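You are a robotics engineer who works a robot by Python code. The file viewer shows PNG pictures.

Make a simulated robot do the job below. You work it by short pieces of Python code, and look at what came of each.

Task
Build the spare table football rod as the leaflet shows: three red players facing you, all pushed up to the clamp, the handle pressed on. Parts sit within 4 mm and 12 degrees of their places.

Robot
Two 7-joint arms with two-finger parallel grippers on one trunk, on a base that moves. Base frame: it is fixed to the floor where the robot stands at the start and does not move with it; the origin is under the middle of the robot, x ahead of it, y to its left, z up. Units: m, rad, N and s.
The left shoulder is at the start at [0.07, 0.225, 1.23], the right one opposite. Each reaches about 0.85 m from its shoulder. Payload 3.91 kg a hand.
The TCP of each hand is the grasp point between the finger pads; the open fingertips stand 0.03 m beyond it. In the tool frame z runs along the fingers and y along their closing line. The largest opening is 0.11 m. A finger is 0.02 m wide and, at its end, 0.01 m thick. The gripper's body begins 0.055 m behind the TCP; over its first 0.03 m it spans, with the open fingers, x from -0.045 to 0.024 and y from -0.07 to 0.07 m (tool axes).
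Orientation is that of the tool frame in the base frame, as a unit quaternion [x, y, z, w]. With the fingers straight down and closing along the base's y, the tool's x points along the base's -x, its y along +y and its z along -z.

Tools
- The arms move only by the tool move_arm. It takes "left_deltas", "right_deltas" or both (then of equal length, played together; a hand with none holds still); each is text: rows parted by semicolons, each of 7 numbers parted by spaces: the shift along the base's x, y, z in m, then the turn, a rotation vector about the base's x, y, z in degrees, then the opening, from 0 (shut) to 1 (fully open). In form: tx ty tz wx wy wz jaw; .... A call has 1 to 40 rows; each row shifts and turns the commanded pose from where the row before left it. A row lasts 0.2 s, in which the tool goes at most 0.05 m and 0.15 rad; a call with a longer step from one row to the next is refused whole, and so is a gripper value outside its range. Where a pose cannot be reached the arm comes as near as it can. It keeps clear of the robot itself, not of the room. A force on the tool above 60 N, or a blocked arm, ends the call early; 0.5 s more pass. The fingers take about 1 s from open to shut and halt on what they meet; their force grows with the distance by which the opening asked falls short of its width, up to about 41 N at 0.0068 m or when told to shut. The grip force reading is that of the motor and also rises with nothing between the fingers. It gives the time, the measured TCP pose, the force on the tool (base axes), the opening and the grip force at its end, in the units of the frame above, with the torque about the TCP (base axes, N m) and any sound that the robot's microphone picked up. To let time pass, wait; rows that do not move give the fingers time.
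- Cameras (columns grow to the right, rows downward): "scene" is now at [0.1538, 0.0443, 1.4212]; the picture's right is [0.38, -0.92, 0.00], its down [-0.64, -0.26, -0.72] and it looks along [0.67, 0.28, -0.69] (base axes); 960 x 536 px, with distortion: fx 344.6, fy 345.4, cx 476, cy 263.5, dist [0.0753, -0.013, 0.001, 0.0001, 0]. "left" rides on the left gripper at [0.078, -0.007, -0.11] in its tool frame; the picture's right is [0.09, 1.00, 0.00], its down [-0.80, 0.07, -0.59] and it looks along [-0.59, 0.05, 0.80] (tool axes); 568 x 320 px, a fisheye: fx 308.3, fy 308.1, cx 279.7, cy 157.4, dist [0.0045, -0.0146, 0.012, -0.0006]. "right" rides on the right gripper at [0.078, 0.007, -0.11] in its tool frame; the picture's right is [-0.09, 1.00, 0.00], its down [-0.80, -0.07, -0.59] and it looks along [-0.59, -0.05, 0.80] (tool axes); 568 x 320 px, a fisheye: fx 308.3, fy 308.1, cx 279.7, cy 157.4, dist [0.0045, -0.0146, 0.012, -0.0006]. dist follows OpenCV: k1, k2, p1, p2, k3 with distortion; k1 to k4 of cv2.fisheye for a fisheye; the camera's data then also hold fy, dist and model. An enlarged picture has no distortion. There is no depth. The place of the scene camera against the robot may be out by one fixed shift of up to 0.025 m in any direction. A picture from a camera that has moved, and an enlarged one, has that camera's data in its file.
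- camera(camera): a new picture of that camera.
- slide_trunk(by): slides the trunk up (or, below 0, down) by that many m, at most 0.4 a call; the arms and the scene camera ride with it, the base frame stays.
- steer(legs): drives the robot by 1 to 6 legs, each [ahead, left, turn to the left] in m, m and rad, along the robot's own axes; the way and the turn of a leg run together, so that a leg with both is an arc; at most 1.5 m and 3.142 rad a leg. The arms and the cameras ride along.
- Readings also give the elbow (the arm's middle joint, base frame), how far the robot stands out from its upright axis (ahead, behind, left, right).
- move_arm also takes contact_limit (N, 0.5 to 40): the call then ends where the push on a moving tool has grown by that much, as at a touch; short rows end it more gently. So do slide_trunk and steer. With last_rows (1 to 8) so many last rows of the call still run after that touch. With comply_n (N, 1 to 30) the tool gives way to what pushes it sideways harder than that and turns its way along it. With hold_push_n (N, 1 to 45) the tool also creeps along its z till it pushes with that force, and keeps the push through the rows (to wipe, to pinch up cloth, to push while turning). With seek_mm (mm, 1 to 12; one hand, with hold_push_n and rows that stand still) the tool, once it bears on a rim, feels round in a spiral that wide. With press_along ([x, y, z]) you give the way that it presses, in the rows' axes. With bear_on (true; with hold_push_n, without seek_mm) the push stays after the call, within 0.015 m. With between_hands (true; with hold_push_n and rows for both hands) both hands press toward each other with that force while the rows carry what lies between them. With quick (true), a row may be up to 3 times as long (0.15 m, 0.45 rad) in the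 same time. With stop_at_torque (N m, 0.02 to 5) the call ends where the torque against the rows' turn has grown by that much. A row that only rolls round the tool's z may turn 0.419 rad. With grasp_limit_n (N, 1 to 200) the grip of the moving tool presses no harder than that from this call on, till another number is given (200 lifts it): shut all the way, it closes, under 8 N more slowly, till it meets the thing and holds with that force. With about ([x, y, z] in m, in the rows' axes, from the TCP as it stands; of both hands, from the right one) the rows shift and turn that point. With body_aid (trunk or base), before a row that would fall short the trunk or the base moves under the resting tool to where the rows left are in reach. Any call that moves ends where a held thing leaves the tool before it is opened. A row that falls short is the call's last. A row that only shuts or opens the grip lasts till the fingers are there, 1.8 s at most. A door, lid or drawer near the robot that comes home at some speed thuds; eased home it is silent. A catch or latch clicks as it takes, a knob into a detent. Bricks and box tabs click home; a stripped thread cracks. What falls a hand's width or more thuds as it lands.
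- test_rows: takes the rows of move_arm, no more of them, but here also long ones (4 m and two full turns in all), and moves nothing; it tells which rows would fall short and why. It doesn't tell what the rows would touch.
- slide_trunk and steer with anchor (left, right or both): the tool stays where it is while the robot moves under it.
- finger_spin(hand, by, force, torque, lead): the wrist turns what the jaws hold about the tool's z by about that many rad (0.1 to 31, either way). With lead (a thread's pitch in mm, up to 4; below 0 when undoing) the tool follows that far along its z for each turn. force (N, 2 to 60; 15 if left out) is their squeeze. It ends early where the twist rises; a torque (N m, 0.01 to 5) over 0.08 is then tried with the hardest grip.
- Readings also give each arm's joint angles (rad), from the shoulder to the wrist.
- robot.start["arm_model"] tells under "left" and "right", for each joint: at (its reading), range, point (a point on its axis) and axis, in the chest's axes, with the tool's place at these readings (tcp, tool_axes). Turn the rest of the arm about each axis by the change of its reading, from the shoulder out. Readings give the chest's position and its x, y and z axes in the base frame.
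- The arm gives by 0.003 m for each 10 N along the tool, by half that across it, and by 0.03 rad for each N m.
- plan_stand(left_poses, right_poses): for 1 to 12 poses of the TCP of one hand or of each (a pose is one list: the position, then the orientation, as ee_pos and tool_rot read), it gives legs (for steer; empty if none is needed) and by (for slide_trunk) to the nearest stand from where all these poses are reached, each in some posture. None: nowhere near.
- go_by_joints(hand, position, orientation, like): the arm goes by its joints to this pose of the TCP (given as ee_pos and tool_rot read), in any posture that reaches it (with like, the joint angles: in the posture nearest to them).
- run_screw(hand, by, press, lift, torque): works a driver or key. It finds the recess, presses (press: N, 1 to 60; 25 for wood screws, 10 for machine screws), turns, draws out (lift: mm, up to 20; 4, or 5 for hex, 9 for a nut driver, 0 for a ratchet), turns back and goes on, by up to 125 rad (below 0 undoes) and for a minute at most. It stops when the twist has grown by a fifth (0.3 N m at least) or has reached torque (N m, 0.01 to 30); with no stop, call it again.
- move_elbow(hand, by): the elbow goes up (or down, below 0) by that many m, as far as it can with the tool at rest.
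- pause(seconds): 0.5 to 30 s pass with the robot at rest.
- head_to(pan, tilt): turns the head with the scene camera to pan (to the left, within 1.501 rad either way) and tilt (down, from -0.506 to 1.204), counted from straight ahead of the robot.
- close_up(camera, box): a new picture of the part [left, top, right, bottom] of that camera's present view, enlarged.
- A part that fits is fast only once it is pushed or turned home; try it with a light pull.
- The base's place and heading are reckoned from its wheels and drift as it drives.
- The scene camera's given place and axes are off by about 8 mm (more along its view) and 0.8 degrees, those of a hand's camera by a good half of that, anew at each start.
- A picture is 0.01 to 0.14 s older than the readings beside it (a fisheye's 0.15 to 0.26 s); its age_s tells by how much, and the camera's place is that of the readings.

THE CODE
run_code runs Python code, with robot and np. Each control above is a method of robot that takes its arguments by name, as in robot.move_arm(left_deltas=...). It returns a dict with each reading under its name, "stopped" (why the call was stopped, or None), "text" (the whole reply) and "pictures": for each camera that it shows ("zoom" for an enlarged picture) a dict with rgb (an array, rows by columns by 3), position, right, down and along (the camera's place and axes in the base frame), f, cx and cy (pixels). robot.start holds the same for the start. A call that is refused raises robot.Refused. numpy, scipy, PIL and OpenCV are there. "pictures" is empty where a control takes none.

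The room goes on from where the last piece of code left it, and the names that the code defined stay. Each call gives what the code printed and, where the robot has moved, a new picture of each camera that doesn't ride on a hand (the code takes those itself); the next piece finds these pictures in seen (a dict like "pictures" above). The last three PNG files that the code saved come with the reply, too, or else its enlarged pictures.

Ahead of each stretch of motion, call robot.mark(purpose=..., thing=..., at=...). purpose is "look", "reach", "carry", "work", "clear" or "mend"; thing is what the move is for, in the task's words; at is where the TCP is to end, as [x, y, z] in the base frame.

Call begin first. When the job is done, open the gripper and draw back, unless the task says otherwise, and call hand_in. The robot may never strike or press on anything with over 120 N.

Request:
begin()

```text
The code runs in /workdir/runs/start0.
clock: 0.0
left_ee_pos: [0.2981, 0.4152, 1.2162]
left_tool_rot: [0.0, 1.0, -0.001, -0.001]
left_wrist_force: [0.7, -0.2, -0.2]
left_torque: [0.04, -0.02, 0.01]
left_finger_gap: 0.1098
left_grip_force: 0.1
left_joint angles: [0.401, 2.485, -0.101, 2.077, -1.463, 0.927, 1.887]
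left_elbow: [-0.0005, 0.4078, 1.4525]
right_ee_pos: [0.4401, 0.0538, 1.2807]
right_tool_rot: [0.0, 1.0, -0.001, 0.0]
right_wrist_force: [-0.6, 0.0, 0.1]
right_torque: [-0.01, -0.01, 0.03]
right_finger_gap: 0.1099
right_grip_force: 0.0
right_joint angles: [2.662, -0.183, -2.131, 1.19, -1.463, 1.258, 2.674]
right_elbow: [0.2148, -0.1533, 1.4867]
trunk travel left (down, up): [-0.725, 0.215]
robot x, y, heading: [0.0007, -0.0033, -0.002]
stands out: [0.491, 0.265, 0.486, 0.287]
chest position: [0.004, 0.0026, 1.2298]
chest axes: [[1.0, 0.0, -0.0026], [0.0, 1.0, -0.0021], [0.0026, 0.0021, 1.0]]
head pan, tilt: [0.393, 0.759]
at 0 s; pictures: scene
```

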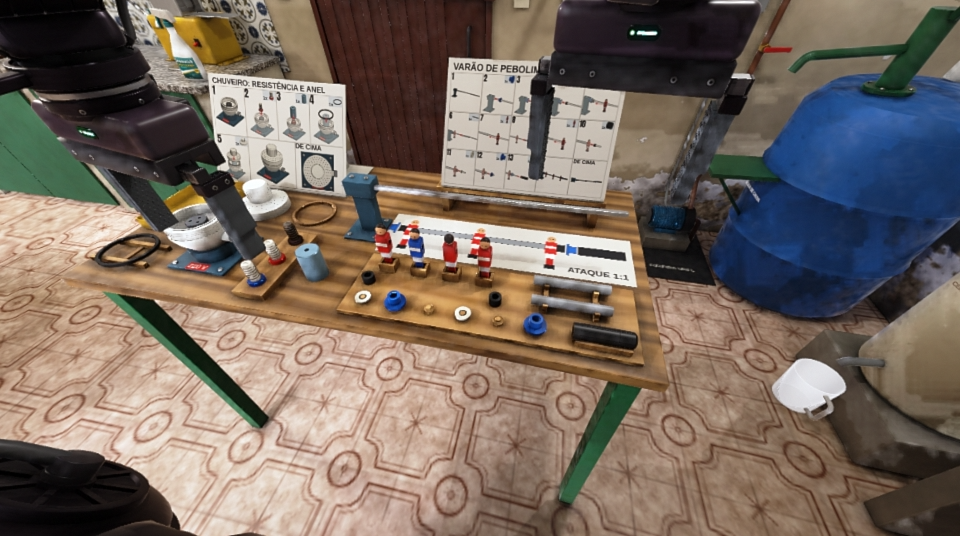

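```python
from PIL import Image
import json
def save(p,name):
    Image.fromarray(p['rgb']).save(name)
print(robot.start.keys())
print({k:v for k,v in robot.start['pictures']['scene'].items() if k!='rgb'})
r=robot.close_up(camera='scene',box=[430,45,640,210]); save(r['pictures']['zoom'],'a.png'); print(r['text']); print(r['pictures']['zoom']['rgb'].shape)
r=robot.close_up(camera='scene',box=[330,160,660,370]); save(r['pictures']['zoom'],'b.png')
print(robot.start['arm_model'])
```

```text
dict_keys(['stopped', 'text', 'clock', 'left_ee_pos', 'left_tool_rot', 'left_wrist_force', 'left_torque', 'left_finger_gap', 'left_grip_force', 'left_joint angles', 'left_elbow', 'right_ee_pos', 'right_tool_rot', 'right_wrist_force', 'right_torque', 'right_finger_gap', 'right_grip_force', 'right_joint angles', 'right_elbow', 'trunk travel left (down, up)', 'robot x, y, heading', 'stands out', 'chest position', 'chest axes', 'head pan, tilt', 'pictures', 'arm_model'])
{'position': array([0.1538, 0.0443, 1.4212]), 'right': array([ 3.824e-01, -9.240e-01,  9.000e-04]), 'down': array([-0.6374, -0.2645, -0.7237]), 'along': array([ 0.6689,  0.2762, -0.6901]), 'f': 344.6, 'cx': 476.0, 'cy': 263.5, 'fy': 345.4, 'dist': array([ 0.0753, -0.013 ,  0.001 ,  0.0001,  0.    ]), 'model': 'radial', 'age_s': 0.027}
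3.36 times; it has an f, cx and cy of its own
(538, 960, 3)
{'left': {'at': [0.40143, 2.48622, -0.10053, 2.07694, -1.46311, 0.92642, 1.88618], 'range': [[-1.15192, 2.96706], [-0.40143, 2.56563], [-2.56563, 2.56563], [0.03491, 2.51327], [-1.46608, 1.46608], [-2.00713, 2.00713], [-3.00197, 3.00197]], 'point': [[0.0667, 0.1524, 0.0007], [0.0667, 0.2224, 0.0008], [0.0387, 0.2772, 0.0666], [-0.008, 0.4064, 0.2266], [0.2728, 0.3535, 0.2252], [0.2915, 0.4106, 0.1803], [0.2917, 0.4107, 0.1253]], 'axis': [[0.0, -1.0, -0.0021], [0.9195, -0.0008, 0.3931], [0.3116, -0.608, -0.7302], [0.1461, 0.79, -0.5954], [-0.1826, -0.57, -0.8011], [-0.951, 0.3093, -0.0033], [-0.004, -0.0016, 1.0]], 'slides': [False, False, False, False, False, False, False], 'tcp': [0.2923, 0.4109, -0.0097], 'tool_axes': [[-1.0, -0.0008, -0.004], [-0.0008, 1.0, 0.0015], [0.004, 0.0016, -1.0]]}, 'right': {'at': [2.6618, -0.18396, -2.13122, 1.18997, -1.46311, 1.25803, 2.67315], 'range': [[-1.15192, 2.96706], [-0.40143, 2.56563], [-2.56563, 2.56563], [0.03491, 2.51327], [-1.46608, 1.46608], [-2.00713, 2.00713], [-3.00197, 3.00197]], 'point': [[0.0667, -0.1576, 0.0], [0.0667, -0.2276, -0.0001], [0.1074, -0.2113, 0.0785], [0.2102, -0.1566, 0.2544], [0.3695, 0.0803, 0.2655], [0.4333, 0.0482, 0.2426], [0.4336, 0.0484, 0.1876]], 'axis': [[0.0, -1.0, -0.0021], [0.8883, 0.001, -0.4592], [0.4514, 0.1811, 0.8737], [-0.7971, 0.5219, 0.3037], [0.27, -0.1417, 0.9524], [0.4513, 0.8923, 0.0048], [0.0047, 0.003, -1.0]], 'slides': [False, False, False, False, False, False, False], 'tcp': [0.4342, 0.0488, 0.0526], 'tool_axes': [[-1.0, -0.0001, -0.0047], [-0.0001, 1.0, 0.003], [0.0047, 0.003, -1.0]]}}
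at 0 s; pictures: a.png, b.png
```

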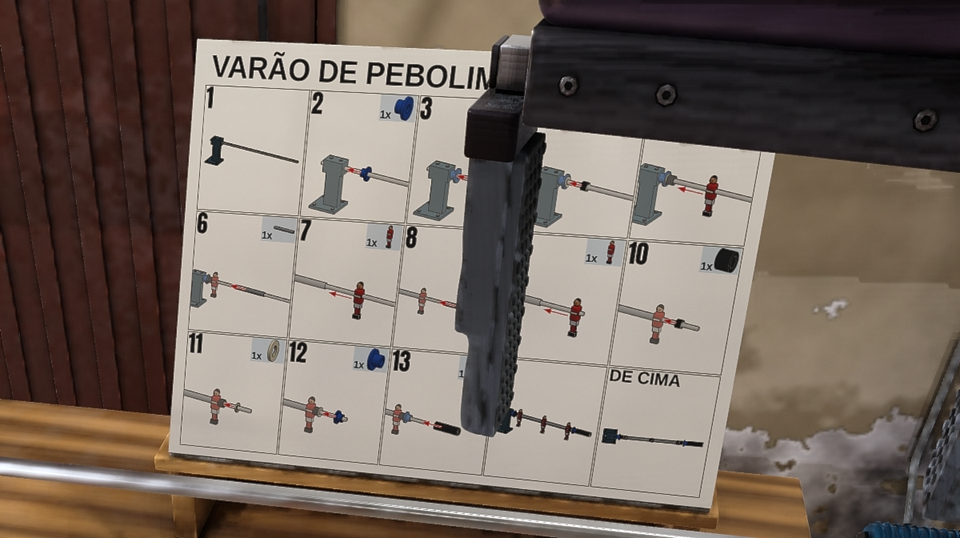

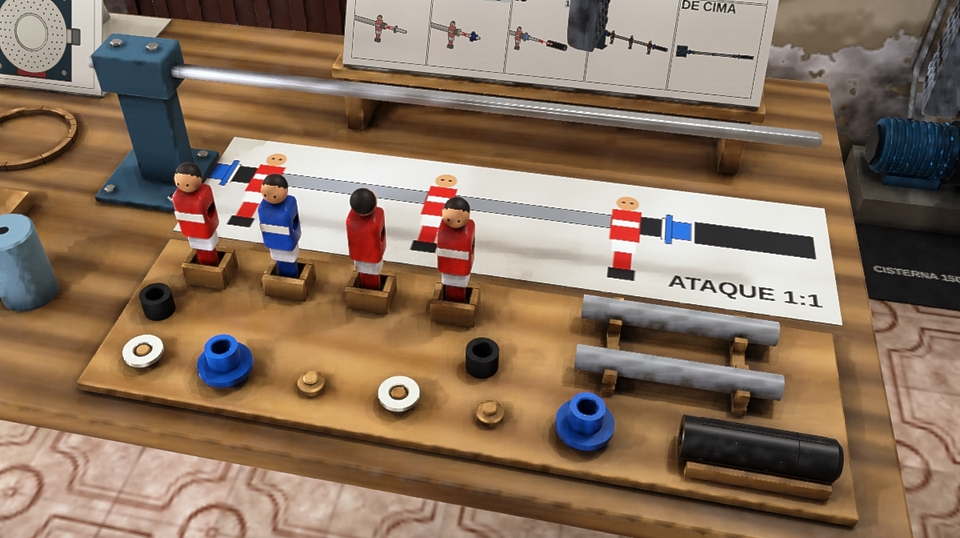

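```python
r=robot.close_up(camera='scene',box=[445,66,535,120]); save(r['pictures']['zoom'],'a.png'); print(r['text'])
r=robot.camera(camera='right'); save(r['pictures']['right'],'b.png'); print({k:v for k,v in r['pictures']['right'].items() if k!='rgb'})
r=robot.camera(camera='left'); save(r['pictures']['left'],'c.png')
```

```text
10.40 times; it has an f, cx and cy of its own
{'position': array([0.3629, 0.0604, 1.39  ]), 'right': array([ 0.0866,  0.9962, -0.0014]), 'down': array([ 0.8014, -0.0687,  0.5941]), 'along': array([ 0.5917, -0.0526, -0.8044]), 'f': 308.3, 'cx': 279.7, 'cy': 157.4, 'fy': 308.1, 'dist': array([ 0.0045, -0.0146,  0.012 , -0.0006]), 'model': 'fisheye', 'age_s': 0.188}
at 0 s; pictures: a.png, b.png, c.png
```

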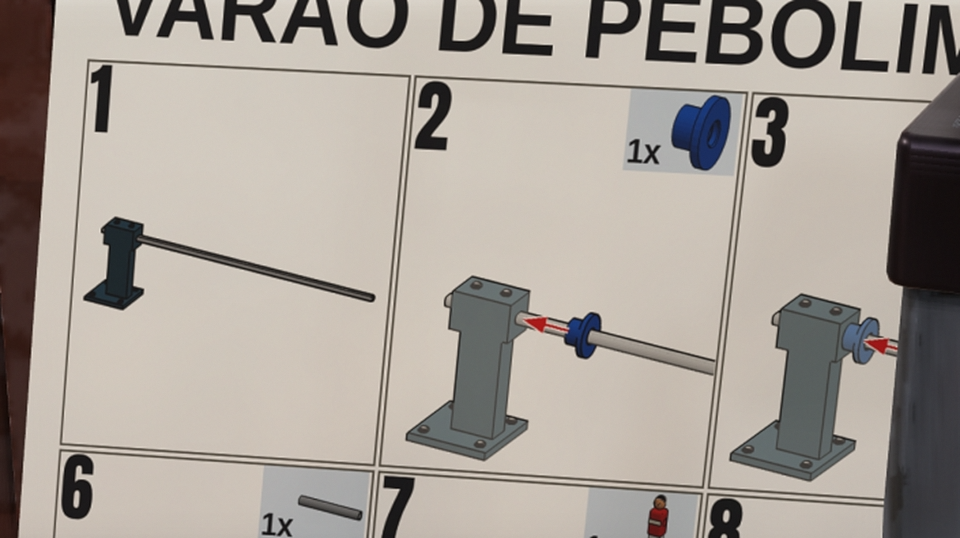

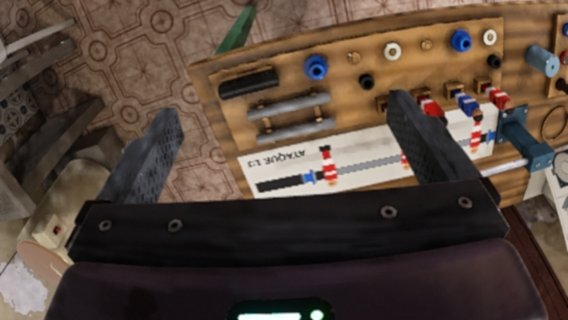

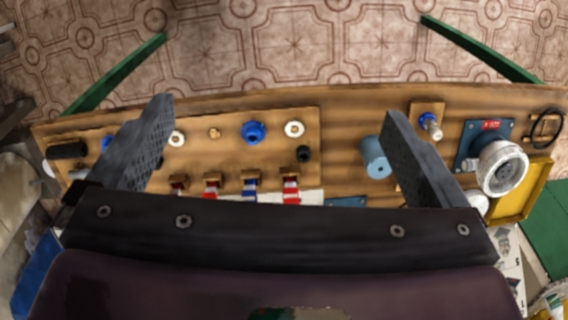

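```python
import cv2
from scipy.spatial.transform import Rotation as Rot
np.set_printoptions(precision=4,suppress=True,linewidth=150)
def Kof(p): return np.array([[p['f'],0,p['cx']],[0,p.get('fy',p['f']),p['cy']],[0,0,1.]])
def Rof(p): return np.array([p['right'],p['down'],p['along']]).T
def ray(p,u,v):
    pt=np.array([[[u,v]]],float); m=p.get('model')
    if m=='fisheye': n=cv2.fisheye.undistortPoints(pt,Kof(p),np.array(p['dist'],float))[0,0]
    elif m=='radial': n=cv2.undistortPointsIter(pt,Kof(p),np.array(p['dist'],float),None,None,(3,100,1e-9))[0,0]
    else: n=np.array([(u-p['cx'])/p['f'],(v-p['cy'])/p.get('fy',p['f'])])
    d=Rof(p)@np.array([n[0],n[1],1.]); return np.array(p['position'],float),d/np.linalg.norm(d)
def proj(p,X):
    X=np.atleast_2d(X); c=(X-p['position'])@Rof(p); m=p.get('model')
    if m=='fisheye': return cv2.fisheye.projectPoints(c[None].astype(float),np.zeros(3),np.zeros(3),Kof(p),np.array(p['dist'],float))[0][0]
    if m=='radial': return cv2.projectPoints(c.astype(float),np.zeros(3),np.zeros(3),Kof(p),np.array(p['dist'],float))[0][:,0]
    return np.c_[c[:,0]/c[:,2]*p['f']+p['cx'],c[:,1]/c[:,2]*p.get('fy',p['f'])+p['cy']]
def tri(*rays):
    A=np.zeros((3,3));b=np.zeros(3)
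    for o,d in rays:
        M=np.eye(3)-np.outer(d,d);A+=M;b+=M@o
    X=np.linalg.solve(A,b)
    return X,[round(float(np.linalg.norm(np.cross(X-o,d))),4) for o,d in rays]
def onz(p,u,v,z):
    o,d=ray(p,u,v); return o+d*(z-o[2])/d[2]
Z={}
def zoom(cam,box,name,fn=None):
    r=robot.close_up(camera=cam,box=box); p=r['pictures']['zoom']; Z[name]=p; save(p,(fn or name)+'.png'); return p
p=zoom('scene',[340,215,510,330],'s0a'); print({k:v for k,v in p.items() if k!='rgb'})
p=zoom('scene',[480,255,650,370],'s0b')
p=zoom('right',[200,10,520,190],'r0'); print({k:v for k,v in p.items() if k!='rgb'})
```

```text
{'position': array([0.1538, 0.0443, 1.4212]), 'right': array([ 0.3824, -0.924 ,  0.0009]), 'down': array([-0.6374, -0.2645, -0.7237]), 'along': array([ 0.6689,  0.2762, -0.6901]), 'f': 1620.0, 'cx': 716.2, 'cy': 226.9, 'age_s': 0.027}
{'position': array([0.3629, 0.0604, 1.39  ]), 'right': array([ 0.0866,  0.9962, -0.0014]), 'down': array([ 0.8014, -0.0687,  0.5941]), 'along': array([ 0.5917, -0.0526, -0.8044]), 'f': 407.7, 'cx': 116.9, 'cy': 394.7, 'age_s': 0.188}
at 0 s; pictures: s0a.png, s0b.png, r0.png
```

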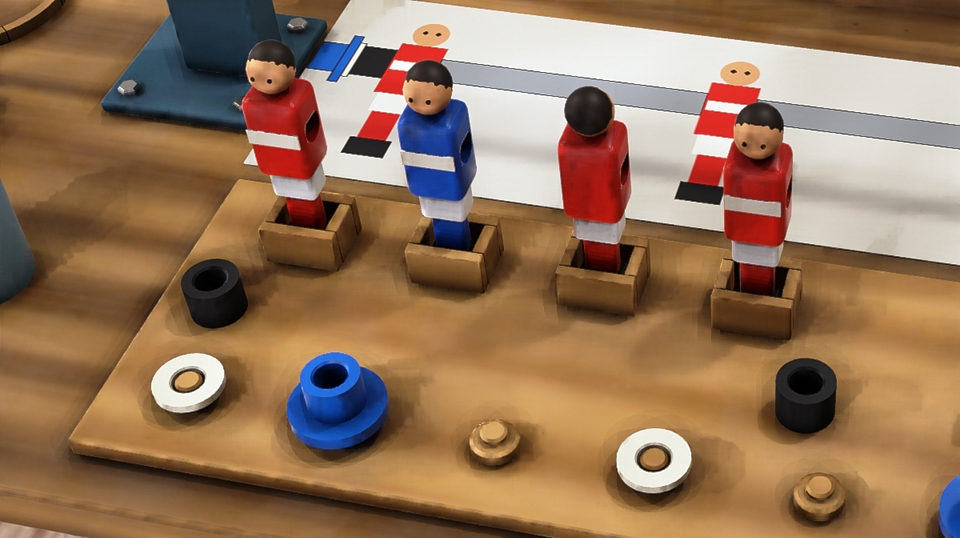

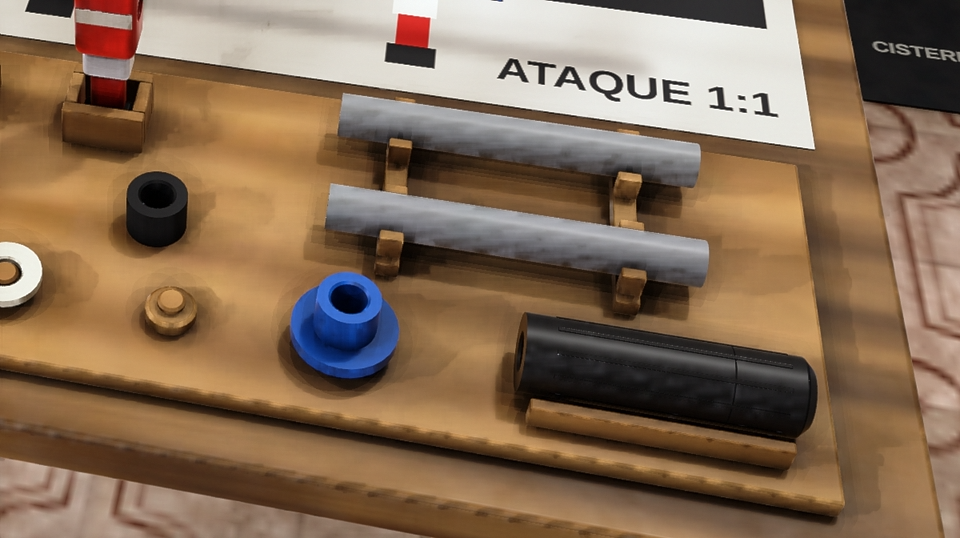

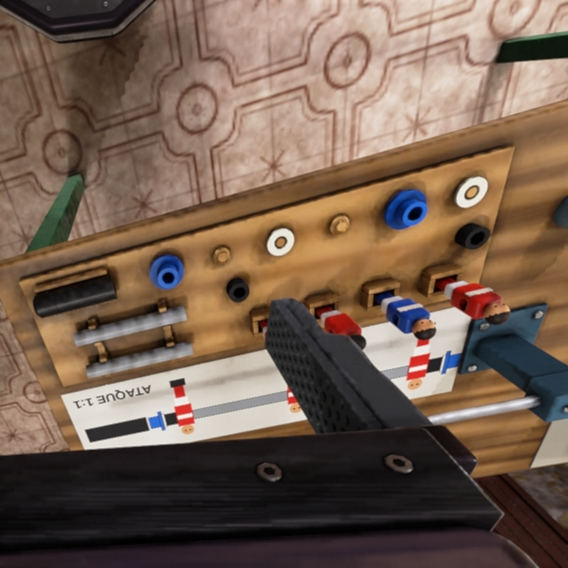

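```python
p=zoom('left',[40,90,340,230],'l0')
p=zoom('scene',[440,145,540,200],'s0c')
p=zoom('scene',[535,85,635,160],'s0d')
```

```text
at 0 s; pictures: l0.png, s0c.png, s0d.png
```

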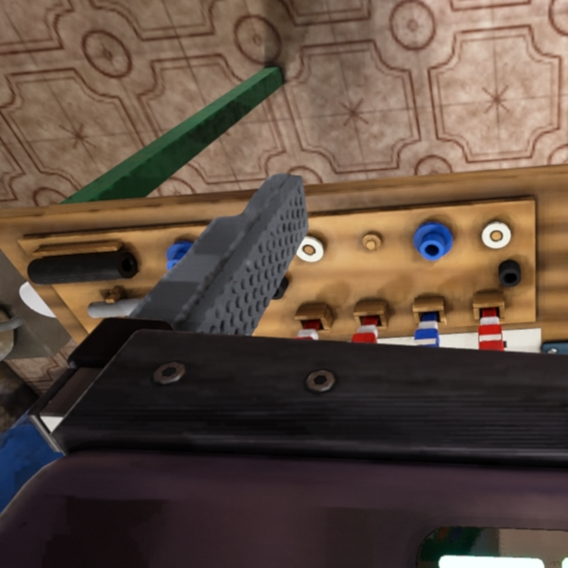

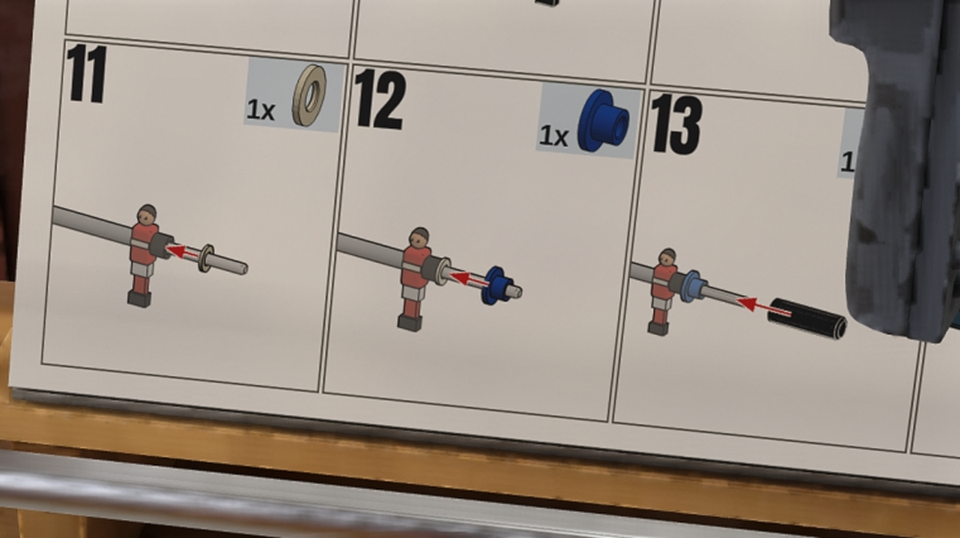

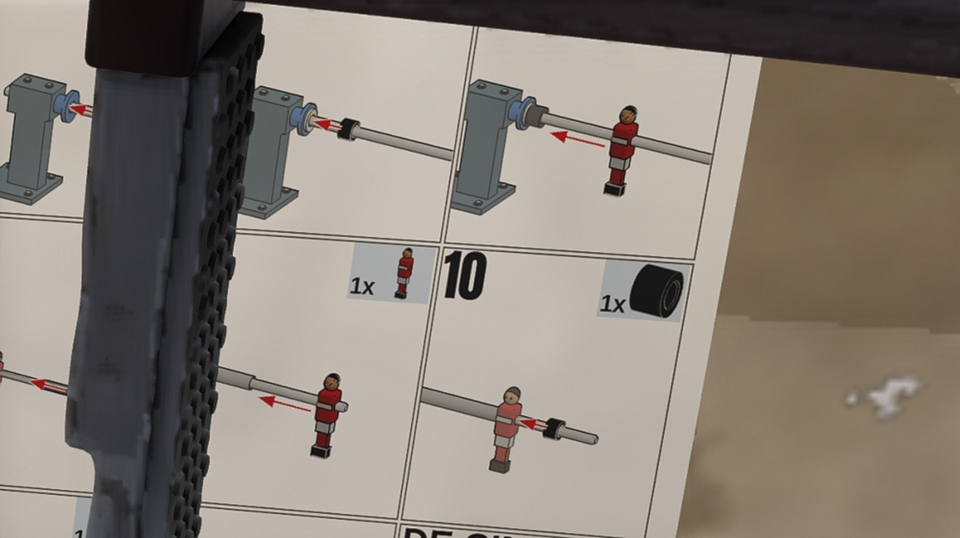

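```python
obs={'w1':[('s0a',188,381),('r0',471,192),('l0',496,235)],
'w2':[('s0a',654,458),('r0',280,242),('l0',310,249)],
'b1':[('s0a',331,374),('r0',412,213),('l0',432,249)],
'k1':[('s0a',210,277),('r0',477,237),('l0',510,276)],
'b2':[('s0b',349,295),('r0',168,276)],
'k2':[('s0a',806,379),('r0',238,293)],
'peg':[('s0a',493,431),('r0',341,226),('l0',371,243)],
'corner':[('s0a',72,440),('r0',514,147),('l0',535,199)],
'head1':[('s0a',271,67),('r0',496,312)],
'headB':[('s0a',428,88),('r0',426,328)],
'hhole':[('s0b',521,352),('l0',129,265)],
}
for k,o in obs.items():
    rs=[ray(Z[n],u,v) for n,u,v in o]
    print(k,*tri(*rs), '| hands only', tri(*rs[1:]) if len(rs)>2 else '')
p=zoom('scene',[335,160,425,250],'s0e')
p=zoom('scene',[560,190,660,270],'s0f')
p=zoom('right',[440,90,568,200],'r0b')
```

```text
w1 [0.4948 0.4535 0.8709] [0.0131, 0.0076, 0.0061] | hands only (array([0.4886, 0.4575, 0.8734]), [0.0003, 0.0003])
w2 [0.533  0.2421 0.8715] [0.0131, 0.008, 0.0059] | hands only (array([0.5268, 0.2473, 0.8728]), [0.0003, 0.0003])
b1 [0.5081 0.383  0.8896] [0.0131, 0.0075, 0.0062] | hands only (array([0.5021, 0.3873, 0.89  ]), [0.0004, 0.0004])
k1 [0.5451 0.4756 0.8795] [0.0139, 0.0077, 0.0068] | hands only (array([0.5384, 0.4797, 0.8809]), [0.0007, 0.0007])
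b2 [0.5305 0.0954 0.9454] [0.0069, 0.0069] | hands only 
k2 [0.5635 0.18   0.9302] [0.0058, 0.0058] | hands only 
peg [0.5197 0.3127 0.8712] [0.0134, 0.0077, 0.0067] | hands only (array([0.5134, 0.3175, 0.8723]), [0.0011, 0.0011])
corner [0.4546 0.4921 0.8565] [0.0145, 0.0079, 0.0073] | hands only (array([0.4483, 0.4965, 0.8589]), [0.0009, 0.0009])
head1 [0.5665 0.4129 1.0167] [0.0038, 0.0038] | hands only 
headB [0.576  0.3462 1.0203] [0.0051, 0.0051] | hands only 
hhole [0.5823 0.0229 0.8663] [0.0071, 0.0071] | hands only
at 0 s; pictures: s0e.png, s0f.png, r0b.png
```

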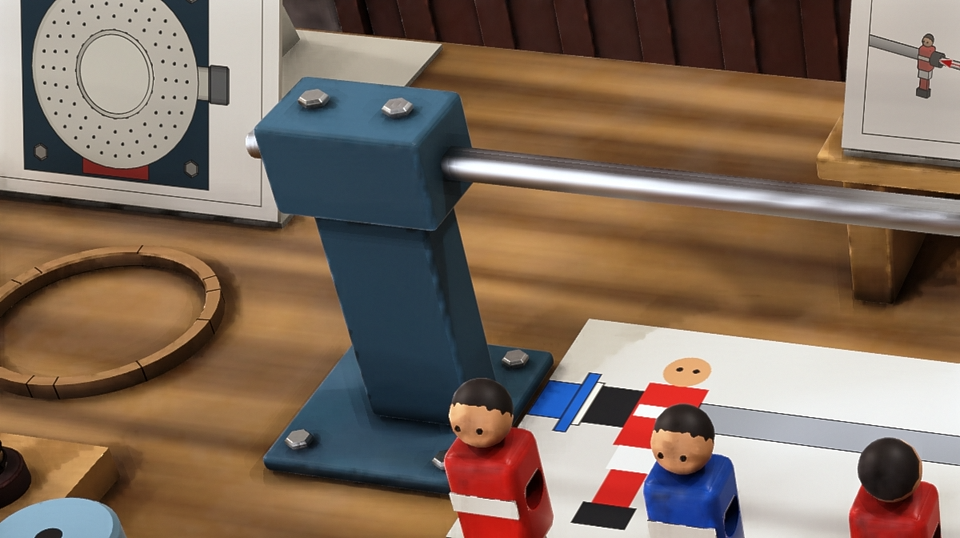

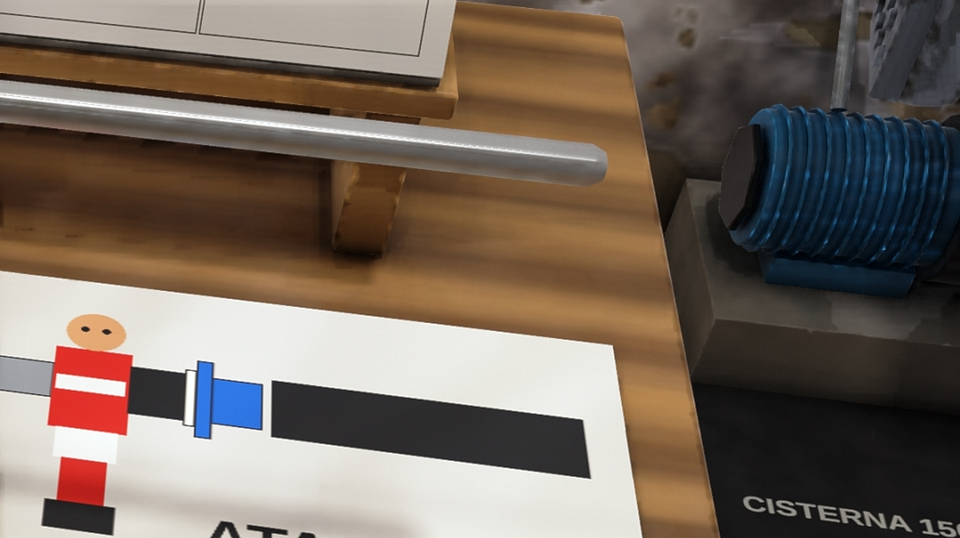

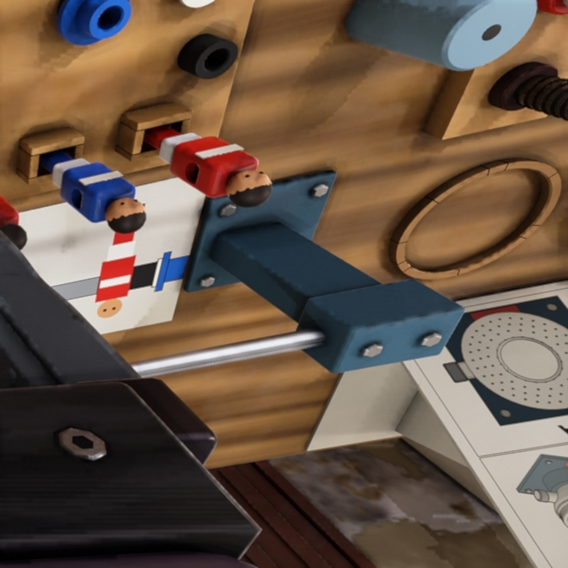

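```python
from scipy.optimize import least_squares
obs.update({'boltA':[('s0e',313,97),('r0b',431,340)],'boltB':[('s0e',397,106),('r0b',373,351)],
'boltC':[('s0e',299,438),('r0b',320,190)],'boltD':[('s0e',514,357),('r0b',207,282)],
'rod0':[('s0e',452,165),('r0b',320,339)],
'sheetFR':[('s0b',815,149),('r0',61,395)],'boardFR':[('s0b',843,507),('r0',19,281),('l0',17,236)]})
def adj(p,d):
    q=dict(p); R=Rof(p)@Rot.from_rotvec(d[3:6]).as_matrix()
    q['position']=np.array(p['position'])+Rof(p)@d[:3]; q['right'],q['down'],q['along']=R.T; return q
names=list(obs); X0=np.array([tri(*[ray(Z[n],u,v) for n,u,v in obs[k]])[0] for k in names])
ci={'s':0,'r':1,'l':2}
def res(x):
    D=x[:18].reshape(3,6); X=x[18:].reshape(-1,3); r=[]
    for k,P in zip(names,X):
        for n,u,v in obs[k]:
            r+=list((proj(adj(Z[n],D[ci[n[0]]]),P)[0]-[u,v])/(2.0 if n[0]=='s' else 1.0))
    r+=list(D[0,:3]/0.015)+list(D[0,3:]/0.01)+list(D[1:,:3].ravel()/0.003)+list(D[1:,3:].ravel()/0.005)
    return np.array(r)
s=least_squares(res,np.r_[np.zeros(18),X0.ravel()],loss='soft_l1')
D=s.x[:18].reshape(3,6); PT=dict(zip(names,s.x[18:].reshape(-1,3))); print(D, np.abs(s.fun).max())
for k in names: print(k,PT[k])
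d=PT['corner']-PT['boardFR']; print(np.degrees(np.arctan2(-d[0],d[1])))
d=PT['w1']-PT['w2']; print(np.degrees(np.arctan2(-d[0],d[1])))
S=lambda n:adj(Z[n],D[0])
e=onz(S('s0f'),605,165,PT['rod0'][2]); d=PT['rod0']-e; print('end',e,np.linalg.norm(d),np.degrees(np.arctan2(-d[0],d[1])))
```

```text
[[-0.0113  0.01   -0.0054  0.0034 -0.009   0.0046]
 [-0.0001  0.0002 -0.0004  0.0009 -0.0031  0.0012]
 [-0.0002  0.0002  0.0006 -0.0007  0.0013 -0.0027]] 3.2631391278550836
w1 [0.4896 0.4582 0.8706]
w2 [0.5282 0.247  0.8708]
b1 [0.503  0.3878 0.89  ]
k1 [0.5401 0.4803 0.8794]
b2 [0.5466 0.105  0.9026]
k2 [0.5857 0.199  0.8813]
peg [0.5147 0.3174 0.871 ]
corner [0.4496 0.4968 0.8561]
head1 [0.5947 0.4618 0.97  ]
headB [0.6057 0.3874 0.9732]
hhole [0.5662 0.0364 0.8765]
boltA [0.7106 0.6121 1.0017]
boltB [0.7168 0.5765 1.0021]
boltC [0.6669 0.6316 0.8554]
boltD [0.7565 0.5809 0.8514]
rod0 [0.7213 0.5601 0.9796]
sheetFR [ 0.7473 -0.0676  0.8568]
boardFR [ 0.5498 -0.0899  0.8647]
9.695634302788148
10.352608770342291
end [ 0.8274 -0.0094  0.9796] 0.5792408850712502 10.549562673290406
at 0 s; pictures: none, as the robot has not moved
```

```python
AM=robot.start['arm_model']['right']
q0=np.array(AM['at']); PJ=np.array(AM['point']); AX=np.array(AM['axis']); AX/=np.linalg.norm(AX,axis=1)[:,None]; LIM=np.array(AM['range'])
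T0=np.array(AM['tcp']); R0=np.array(AM['tool_axes']).T
def rodr(a,t):
    K=np.array([[0,-a[2],a[1]],[a[2],0,-a[0]],[-a[1],a[0],0]]); return np.eye(3)+np.sin(t)*K+(1-np.cos(t))*K@K
def fk(q,full=False):
    R=np.eye(3);t=np.zeros(3);ps=[];ax=[]
    for i in range(7):
        ps.append(R@PJ[i]+t);ax.append(R@AX[i])
        Ri=rodr(AX[i],q[i]-q0[i]); t=t+R@(PJ[i]-Ri@PJ[i]); R=R@Ri
    if full: return R@T0+t,R@R0,np.array(ps),np.array(ax)
    return R@T0+t,R@R0
def ik(p,R,q,it=60,m=0.03):
    q=q.copy(); mid=LIM.mean(1); half=(LIM[:,1]-LIM[:,0])/2
    for k in range(it):
        t,Rc,ps,ax=fk(q,True)
        e=np.r_[p-t,0.25*Rot.from_matrix(R@Rc.T).as_rotvec()]
        J=np.vstack([np.cross(ax,t-ps).T,0.25*ax.T])
        w=np.ones(7)
        for _ in range(3):
            Jw=J*w; Ji=w[:,None]*(Jw.T@np.linalg.inv(Jw@Jw.T+1e-4*np.eye(6)))
            g=-0.15*((q-mid)/half)**5*w*(k<it-12)
            dq=Ji@e+g-Ji@(J@g)
            b=((q+dq>LIM[:,1]-m)|(q+dq<LIM[:,0]+m))&(w>0)&(np.minimum(q-LIM[:,0],LIM[:,1]-q)<m+1e-3)
            if not b.any():break
            w[b]=0
        q=np.clip(q+dq*min(1,0.4/(np.abs(dq).max()+1e-9)),LIM[:,0]+m,LIM[:,1]-m)
    t,Rc=fk(q); return q,np.linalg.norm(np.r_[p-t,0.25*Rot.from_matrix(R@Rc.T).as_rotvec()])
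ANG=np.radians(10.35); RT=Rot.from_rotvec([0,0,ANG]).as_matrix()
for k in names: print(k,RT.T@PT[k])
def xz(x,z):
    x=np.array(x,float);z=np.array(z,float);return np.c_[x,np.cross(z,x),z]
N_,U_,Z_=np.eye(3)
def Rpick(phi,th):
    phi,th=np.radians([phi,th]);h=np.cos(phi)*N_+np.sin(phi)*U_
    return xz(np.cos(th)*h+np.sin(th)*Z_,np.sin(th)*h-np.cos(th)*Z_)
def Rthr(s,psi,th):  # s=+1: part's top points to the clamp; psi: 0 from above, 90 from the front
    psi,th=np.radians([psi,th]);d=-np.cos(psi)*Z_+np.sin(psi)*N_
    return xz(s*np.sin(th)*U_+np.cos(th)*d,-s*np.cos(th)*U_+np.sin(th)*d)
print(fk(q0), robot.start['right_ee_pos'])
import time
t=time.time(); print(ik(np.array([.5,-.1,-.25]),Rthr(1,0,90),q0),time.time()-t)
```

```text
w1 [0.564  0.3628 0.8706]
w2 [0.564  0.1481 0.8708]
b1 [0.5645 0.2911 0.89  ]
k1 [0.6176 0.3754 0.8794]
b2 [0.5566 0.0051 0.9026]
k2 [0.6119 0.0906 0.8813]
peg [0.5634 0.2198 0.871 ]
corner [0.5315 0.408  0.8561]
head1 [0.668  0.3474 0.97  ]
headB [0.6654 0.2723 0.9732]
hhole [ 0.5635 -0.0659  0.8765]
boltA [0.809  0.4745 1.0017]
boltB [0.8087 0.4383 1.0021]
boltC [0.7695 0.5015 0.8554]
boltD [0.8485 0.4355 0.8514]
rod0 [0.8102 0.4214 0.9796]
sheetFR [ 0.723  -0.2008  0.8568]
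boardFR [ 0.5247 -0.1872  0.8647]
(array([0.4342, 0.0488, 0.0526]), array([[-1.    , -0.0001,  0.0047],
       [-0.0001,  1.    ,  0.003 ],
       [-0.0047,  0.003 , -1.    ]])) [0.4401, 0.0538, 1.2807]
(array([ 1.7927, -0.3714, -2.5356,  0.4382, -1.4361,  1.9771,  2.972 ]), np.float64(0.3866635718369814)) 0.10504269599914551
at 0 s; pictures: none, as the robot has not moved
```

```python
rng=np.random.default_rng(0)
def tochest(p,R,st):
    n0,u0,h,zc=st; Rb=Rot.from_rotvec([0,0,np.radians(h)]).as_matrix()
    return Rb.T@(np.array(p)-[n0,u0,zc]),Rb.T@R
def margin(q): return np.minimum(q-LIM[:,0],LIM[:,1]-q)
def multi(p,R,st,n=10):
    pc,Rc=tochest(p,R,st); out=[]
    for i in range(n):
        qs=LIM[:,0]+(LIM[:,1]-LIM[:,0])*(0.15+0.7*rng.random(7))
        q,e=ik(pc,Rc,qs,45)
        if e<1e-3: out.append(q)
    return out
poses={'b1pick':([.564,.291,.885],Rpick(45,55)),'k1pick':([.617,.376,.875],Rpick(20,55)),
'b1thr':([.811,-.17,.99],Rthr(1,0,55)),'b1thr45':([.811,-.17,.99],Rthr(1,45,55)),
'kthr':([.811,-.17,.99],Rthr(-1,0,55)),'kthr30':([.811,-.17,.99],Rthr(-1,30,55)),'khome':([.811,.36,.99],Rthr(-1,20,55)),
'p1pickL':([.668,.347,.95],Rthr(1,0,90)),'p1pickR':([.668,.347,.95],Rthr(-1,0,90)),
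'pthrL':([.811,-.18,.99],Rthr(1,0,90)),'pthrR':([.811,-.18,.99],Rthr(-1,0,90)),
'phomeL':([.811,.35,.99],Rthr(1,0,90)),'phomeR':([.811,.35,.99],Rthr(-1,0,90)),
'b2pick':([.557,.005,.885],Rpick(0,55)),'hpick':([.564,-.12,.89],Rthr(-1,0,90))}
for st in [(0.2,0.2,0,1.23)]:
    for k,(p,R) in poses.items():
        o=multi(p,R,st,12); print(k,len(o))
        o.sort(key=lambda q:-margin(q).min())
        for q in o[:3]: print('    ',np.round(q,2),round(margin(q).min(),2),'elbow',np.round(fk(q,True)[2][3],2))
```

```text
b1pick 7
     [ 1.14  0.5  -2.04  2.1   0.24 -0.93 -1.88] 0.41 elbow [ 0.31 -0.35 -0.12]
     [ 1.18  0.48 -2.08  2.1   0.24 -0.93 -1.84] 0.41 elbow [ 0.32 -0.35 -0.11]
     [ 0.66  0.58 -1.61  2.1   0.23 -0.88 -2.33] 0.41 elbow [ 0.23 -0.38 -0.21]
k1pick 8
     [ 0.9   0.06 -1.84  1.65  0.44 -1.3  -1.96] 0.46 elbow [ 0.3  -0.23 -0.19]
     [ 0.84  0.06 -1.82  1.64  0.6  -1.28 -2.14] 0.46 elbow [ 0.29 -0.22 -0.2 ]
     [ 0.74  0.04 -1.76  1.61  0.79 -1.23 -2.4 ] 0.44 elbow [ 0.27 -0.22 -0.22]
b1thr 1
     [ 1.99 -0.37  2.53  1.29  0.13  0.83 -1.44] 0.03 elbow [ 0.33 -0.13  0.1 ]
b1thr45 10
     [ 0.5   0.76 -0.63  1.75  0.35 -1.48  2.03] 0.53 elbow [ 0.19 -0.43 -0.19]
     [ 0.5   0.77 -0.62  1.75  0.31 -1.48  2.06] 0.53 elbow [ 0.19 -0.43 -0.19]
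     [ 0.5   0.78 -0.58  1.76  0.04 -1.48  2.29] 0.52 elbow [ 0.19 -0.43 -0.19]
kthr 3
     [ 1.77  0.61 -2.4   0.66 -1.05  1.26  0.25] 0.16 elbow [ 0.32 -0.39  0.04]
     [ 1.77  0.61 -2.4   0.66 -1.05  1.26  0.25] 0.16 elbow [ 0.32 -0.39  0.04]
     [ 1.78  0.61 -2.4   0.66 -1.05  1.26  0.26] 0.16 elbow [ 0.32 -0.39  0.04]
kthr30 10
     [ 1.5   1.15 -1.61  1.25 -0.88  0.56  0.11] 0.59 elbow [ 0.21 -0.49 -0.01]
     [ 1.24  1.11 -1.2   1.19 -1.08  0.44 -0.03] 0.39 elbow [ 0.21 -0.49 -0.04]
     [ 1.19  1.09 -1.11  1.18 -1.12  0.41 -0.07] 0.35 elbow [ 0.21 -0.49 -0.05]
khome 6
     [ 1.42  0.04 -1.43  1.03 -0.92 -0.07  0.77] 0.44 elbow [ 0.36 -0.22 -0.04]
     [ 1.32  0.02 -1.25  1.   -1.   -0.19  0.65] 0.42 elbow [ 0.36 -0.21 -0.07]
     [ 1.29  0.01 -1.19  0.99 -1.03 -0.24  0.6 ] 0.41 elbow [ 0.36 -0.21 -0.08]
p1pickL 3
     [ 1.81 -0.37 -2.03  1.03 -1.21  0.47 -1.71] 0.04 elbow [ 0.33 -0.1   0.06]
     [ 1.82 -0.37 -2.03  1.04 -1.2   0.48 -1.7 ] 0.03 elbow [ 0.33 -0.1   0.06]
     [ 1.82 -0.37 -2.04  1.04 -1.2   0.48 -1.7 ] 0.03 elbow [ 0.33 -0.1   0.06]
p1pickR 2
     [ 1.78 -0.36 -1.97  1.01 -1.27  0.41  1.39] 0.04 elbow [ 0.34 -0.11  0.05]
     [ 1.79 -0.36 -1.99  1.01 -1.25  0.43  1.4 ] 0.04 elbow [ 0.34 -0.1   0.05]
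pthrL 3
     [ 1.86 -0.03  2.18  0.92  1.25  0.59 -0.9 ] 0.22 elbow [ 0.36 -0.24  0.08]
     [ 1.85 -0.03  2.16  0.91  1.27  0.57 -0.88] 0.19 elbow [ 0.36 -0.24  0.07]
     [ 1.85 -0.03  2.16  0.91  1.27  0.57 -0.88] 0.19 elbow [ 0.36 -0.24  0.07]
pthrR 7
     [ 1.91 -0.01  2.29  0.97  1.14  0.68  2.15] 0.27 elbow [ 0.35 -0.24  0.09]
     [ 1.88 -0.02  2.23  0.94  1.21  0.63  2.21] 0.26 elbow [ 0.36 -0.24  0.08]
     [ 1.93 -0.    2.34  1.    1.09  0.71  2.11] 0.22 elbow [ 0.35 -0.24  0.09]
phomeL 0
phomeR 0
b2pick 6
     [ 0.32  1.1  -1.65  2.38  1.27 -0.83 -2.7 ] 0.14 elbow [ 0.11 -0.49 -0.15]
     [ 0.17  1.09 -1.48  2.38  1.22 -0.81 -2.73] 0.13 elbow [ 0.09 -0.48 -0.15]
     [ 0.15  1.09 -1.46  2.38  1.21 -0.8  -2.73] 0.13 elbow [ 0.09 -0.48 -0.15]
hpick 9
     [-0.78  2.2   0.27  2.14 -0.84  0.06  0.93] 0.37 elbow [ 0.21 -0.47  0.11]
     [-0.79  2.19  0.28  2.14 -0.85  0.06  0.93] 0.36 elbow [ 0.21 -0.47  0.11]
     [ 1.59  1.3  -1.87  2.09 -1.33 -0.13  0.77] 0.14 elbow [ 0.16 -0.51 -0.  ]
at 0 s; pictures: none, as the robot has not moved
```

```python
KS=[np.array([[0,-a[2],a[1]],[a[2],0,-a[0]],[-a[1],a[0],0]]) for a in AX]
def fkb(Q):
    B=len(Q);R=np.tile(np.eye(3),(B,1,1));t=np.zeros((B,3));ps=[];ax=[]
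    for i in range(7):
        ps.append(R@PJ[i]+t);ax.append(R@AX[i]);a=(Q[:,i]-q0[i])[:,None,None]
        Ri=np.eye(3)+np.sin(a)*KS[i]+(1-np.cos(a))*(KS[i]@KS[i])
        t=t+np.einsum('bij,bj->bi',R,PJ[i]-Ri@PJ[i]);R=R@Ri
    return R@T0+t,R@R0,np.stack(ps,1),np.stack(ax,1)
MID=LIM.mean(1);HALF=(LIM[:,1]-LIM[:,0])/2
def ikb(P,Rg,Q,it=70):
    Q=Q.copy()
    for k in range(it):
        t,Rc,ps,ax=fkb(Q)
        e=np.c_[P-t,0.25*Rot.from_matrix(Rg@Rc.transpose(0,2,1)).as_rotvec()]
        J=np.concatenate([np.cross(ax,t[:,None]-ps),0.25*ax],2).transpose(0,2,1)
        Ji=J.transpose(0,2,1)@np.linalg.inv(J@J.transpose(0,2,1)+2e-4*np.eye(6))
        g=0.4*(np.exp(-(Q-LIM[:,0])/0.25)-np.exp(-(LIM[:,1]-Q)/0.25))*(k<it-10)
        dq=np.einsum('bij,bj->bi',Ji,e-np.einsum('bij,bj->bi',J,g))+g
        dq*=np.minimum(1,0.35/(np.abs(dq).max(1,keepdims=True)+1e-9))
        Q=np.clip(Q+dq,LIM[:,0],LIM[:,1])
    t,Rc,ps,ax=fkb(Q);e=np.linalg.norm(np.c_[P-t,0.25*Rot.from_matrix(Rg@Rc.transpose(0,2,1)).as_rotvec()],axis=1)
    return Q,e
def evalst(st,poses,seeds):
    P=[];Rs=[];Q=[]
    for k,(p,R) in poses.items():
        pc,Rc=tochest(p,R,st)
        for s_ in seeds: P.append(pc);Rs.append(Rc);Q.append(s_)
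    Q,e=ikb(np.array(P),np.array(Rs),np.array(Q))
    m=np.minimum(Q-LIM[:,0],LIM[:,1]-Q).min(1); m[(e>1e-3)|(Q[:,2]>0)]=-1
    m=m.reshape(len(poses),-1);Q=Q.reshape(len(poses),-1,7);i=m.argmax(1)
    return {k:(m[j,i[j]],Q[j,i[j]]) for j,k in enumerate(poses)}
seeds=[np.array([1.4,0.6,-1.6,1.5,a,b,c]) for a,b in [(-0.8,0.3),(0.3,-0.9)] for c in (-1.7,0,1.7)]
poses={'b1p':([.564,.291,.885],Rpick(70,55)),'k1p':([.617,.376,.875],Rpick(45,55)),
'b1t':([.811,-.17,.99],Rthr(1,45,55)),'kt':([.811,-.17,.99],Rthr(-1,20,55)),'kh':([.811,.36,.99],Rthr(-1,20,55)),
'p1L':([.668,.347,.95],Rthr(1,0,90)),'p1R':([.668,.347,.95],Rthr(-1,0,90)),
'ptL':([.811,-.18,.99],Rthr(1,0,90)),'ptR':([.811,-.18,.99],Rthr(-1,0,90)),
'phL':([.811,.35,.99],Rthr(1,0,90)),'phR':([.811,.35,.99],Rthr(-1,0,90)),
'b2p':([.557,.005,.885],Rpick(45,55)),'k2p':([.612,.09,.875],Rpick(35,55)),'hp':([.564,-.12,.89],Rthr(-1,0,90)),'ht':([.811,-.23,.99],Rthr(-1,0,90))}
print(' '*26,'  '.join('%4s'%k for k in poses))
t=time.time()
for zc in (1.15,1.25,1.35):
  for h in (0,20,40):
    for n0,u0 in ((0.2,0.2),(0.2,0.3),(0.25,0.25)):
        r=evalst((n0,u0,h,zc),poses,seeds); print('%-25s'%str((n0,u0,h,zc)),' '.join('%5.2f'%v[0] for v in r.values()))
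print(time.time()-t)
sc=adj(robot.start['pictures']['scene'],D[0])
for uv in [(668,383),(400,332),(66,258),(647,205)]: print(RT.T@onz(sc,*uv,0.85))
for uv in [(565,497),(260,423)]: print(RT.T@onz(sc,*uv,0.0))
```

```text
b1p   k1p   b1t    kt    kh   p1L   p1R   ptL   ptR   phL   phR   b2p   k2p    hp    ht
(0.2, 0.2, 0, 1.15)        0.32  0.61  0.39  0.43  0.45  0.03  0.03  0.04  0.07 -1.00 -1.00  0.01  0.09  0.03  0.04
(0.2, 0.3, 0, 1.15)        0.18  0.36  0.57  0.20  0.68  0.36  0.36 -1.00 -1.00 -1.00 -1.00  0.17  0.12 -1.00 -1.00
(0.25, 0.25, 0, 1.15)      0.10  0.36  0.42  0.31  0.68  0.26  0.26  0.08  0.04 -1.00 -1.00 -1.00 -1.00  0.19  0.01
(0.2, 0.2, 20, 1.15)       0.07  0.36 -1.00  0.64  0.63  0.39  0.38 -1.00 -1.00  0.13  0.13 -1.00 -1.00  0.10 -1.00
(0.2, 0.3, 20, 1.15)       0.00  0.12  0.36  0.60  0.59  0.34  0.34 -1.00 -1.00  0.24  0.24  0.15 -1.00  0.26 -1.00
(0.25, 0.25, 20, 1.15)    -1.00  0.16  0.36  0.54  0.59  0.40  0.40 -1.00 -1.00  0.30  0.30 -1.00 -1.00  0.07 -1.00
(0.2, 0.2, 40, 1.15)      -1.00  0.12  0.28  0.29  0.50  0.26  0.26  0.18  0.26  0.17  0.16  0.00 -1.00 -1.00  0.27
(0.2, 0.3, 40, 1.15)      -1.00 -1.00  0.14  0.41  0.44  0.11  0.11  0.20  0.31  0.07  0.07  0.04  0.05  0.03  0.38
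(0.25, 0.25, 40, 1.15)    -1.00 -1.00  0.07  0.20  0.37  0.23  0.23  0.09  0.19  0.14  0.14 -1.00 -1.00  0.01  0.22
(0.2, 0.2, 0, 1.25)        0.52  0.67  0.57  0.57  0.44  0.02  0.02  0.18  0.19 -1.00 -1.00  0.25  0.34  0.22  0.17
(0.2, 0.3, 0, 1.25)        0.39  0.57  0.78  0.38  0.74  0.35  0.36 -1.00  0.09  0.02  0.02  0.39  0.36  0.19 -1.00
(0.25, 0.25, 0, 1.25)      0.33  0.57  0.64  0.49  0.69  0.24  0.24  0.19  0.17 -1.00 -1.00  0.23  0.23  0.20  0.15
(0.2, 0.2, 20, 1.25)       0.30  0.57  0.16  0.55  0.72  0.38  0.38  0.04  0.02  0.26  0.27  0.20  0.20  0.24  0.01
(0.2, 0.3, 20, 1.25)       0.21  0.37  0.42  0.77  0.72  0.36  0.36 -1.00  0.01  0.30  0.29  0.39  0.27  0.43  0.03
(0.25, 0.25, 20, 1.25)     0.16  0.41  0.43  0.72  0.70  0.40  0.40 -1.00 -1.00  0.33  0.33  0.25  0.16  0.20 -1.00
(0.2, 0.2, 40, 1.25)       0.15  0.39  0.44  0.41  0.66  0.31  0.31  0.34  0.43  0.25  0.24  0.01  0.17  0.19  0.47
(0.2, 0.3, 40, 1.25)       0.13  0.22  0.35  0.54  0.52  0.20  0.20  0.38  0.49  0.17  0.17 -1.00  0.08  0.32  0.56
(0.25, 0.25, 40, 1.25)     0.08  0.20  0.28  0.33  0.41  0.28  0.28  0.26  0.37  0.22  0.22 -1.00 -1.00  0.23  0.40
(0.2, 0.2, 0, 1.35)        0.70  0.59  0.79  0.73  0.38 -1.00  0.00  0.24  0.30 -1.00 -1.00  0.57  0.65  0.43  0.31
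(0.2, 0.3, 0, 1.35)        0.64  0.78  0.98  0.40  0.69  0.34  0.34  0.00  0.08  0.05  0.07  0.69  0.67  0.47 -1.00
(0.25, 0.25, 0, 1.35)      0.58  0.70  0.84  0.68  0.66  0.23  0.23  0.21  0.29 -1.00  0.00  0.55  0.57  0.49  0.29
(0.2, 0.2, 20, 1.35)       0.61  0.82  0.75  0.84  0.87  0.38  0.38  0.20  0.24  0.29  0.29  0.54  0.55  0.47  0.24
(0.2, 0.3, 20, 1.35)       0.53  0.69  0.29  0.72  0.89  0.39  0.38  0.04  0.25  0.34  0.34  0.52  0.61  0.64  0.28
(0.25, 0.25, 20, 1.35)     0.49  0.68  0.45  0.90  0.84  0.39  0.39  0.07  0.20  0.36  0.35  0.46  0.52  0.43  0.21
(0.2, 0.2, 40, 1.35)       0.49  0.63  0.62  0.68  0.80  0.37  0.37  0.56  0.67  0.33  0.32  0.16  0.32  0.42  0.68
(0.2, 0.3, 40, 1.35)       0.47  0.57  0.64  0.22  0.66  0.33  0.33  0.62  0.72  0.30  0.29  0.01  0.18  0.65  0.80
(0.25, 0.25, 40, 1.35)     0.43  0.45  0.54  0.44  0.55  0.35  0.35  0.50  0.57  0.31  0.31  0.04  0.19  0.46  0.60
4.540285348892212
[ 0.5087 -0.2271  0.85  ]
[0.5085 0.2625 0.85  ]
[0.5569 1.0866 0.85  ]
[ 1.0651 -0.2651  0.85  ]
[ 0.5386 -0.1881  0.    ]
[0.5419 0.9952 0.    ]
at 0 s; pictures: none, as the robot has not moved
```

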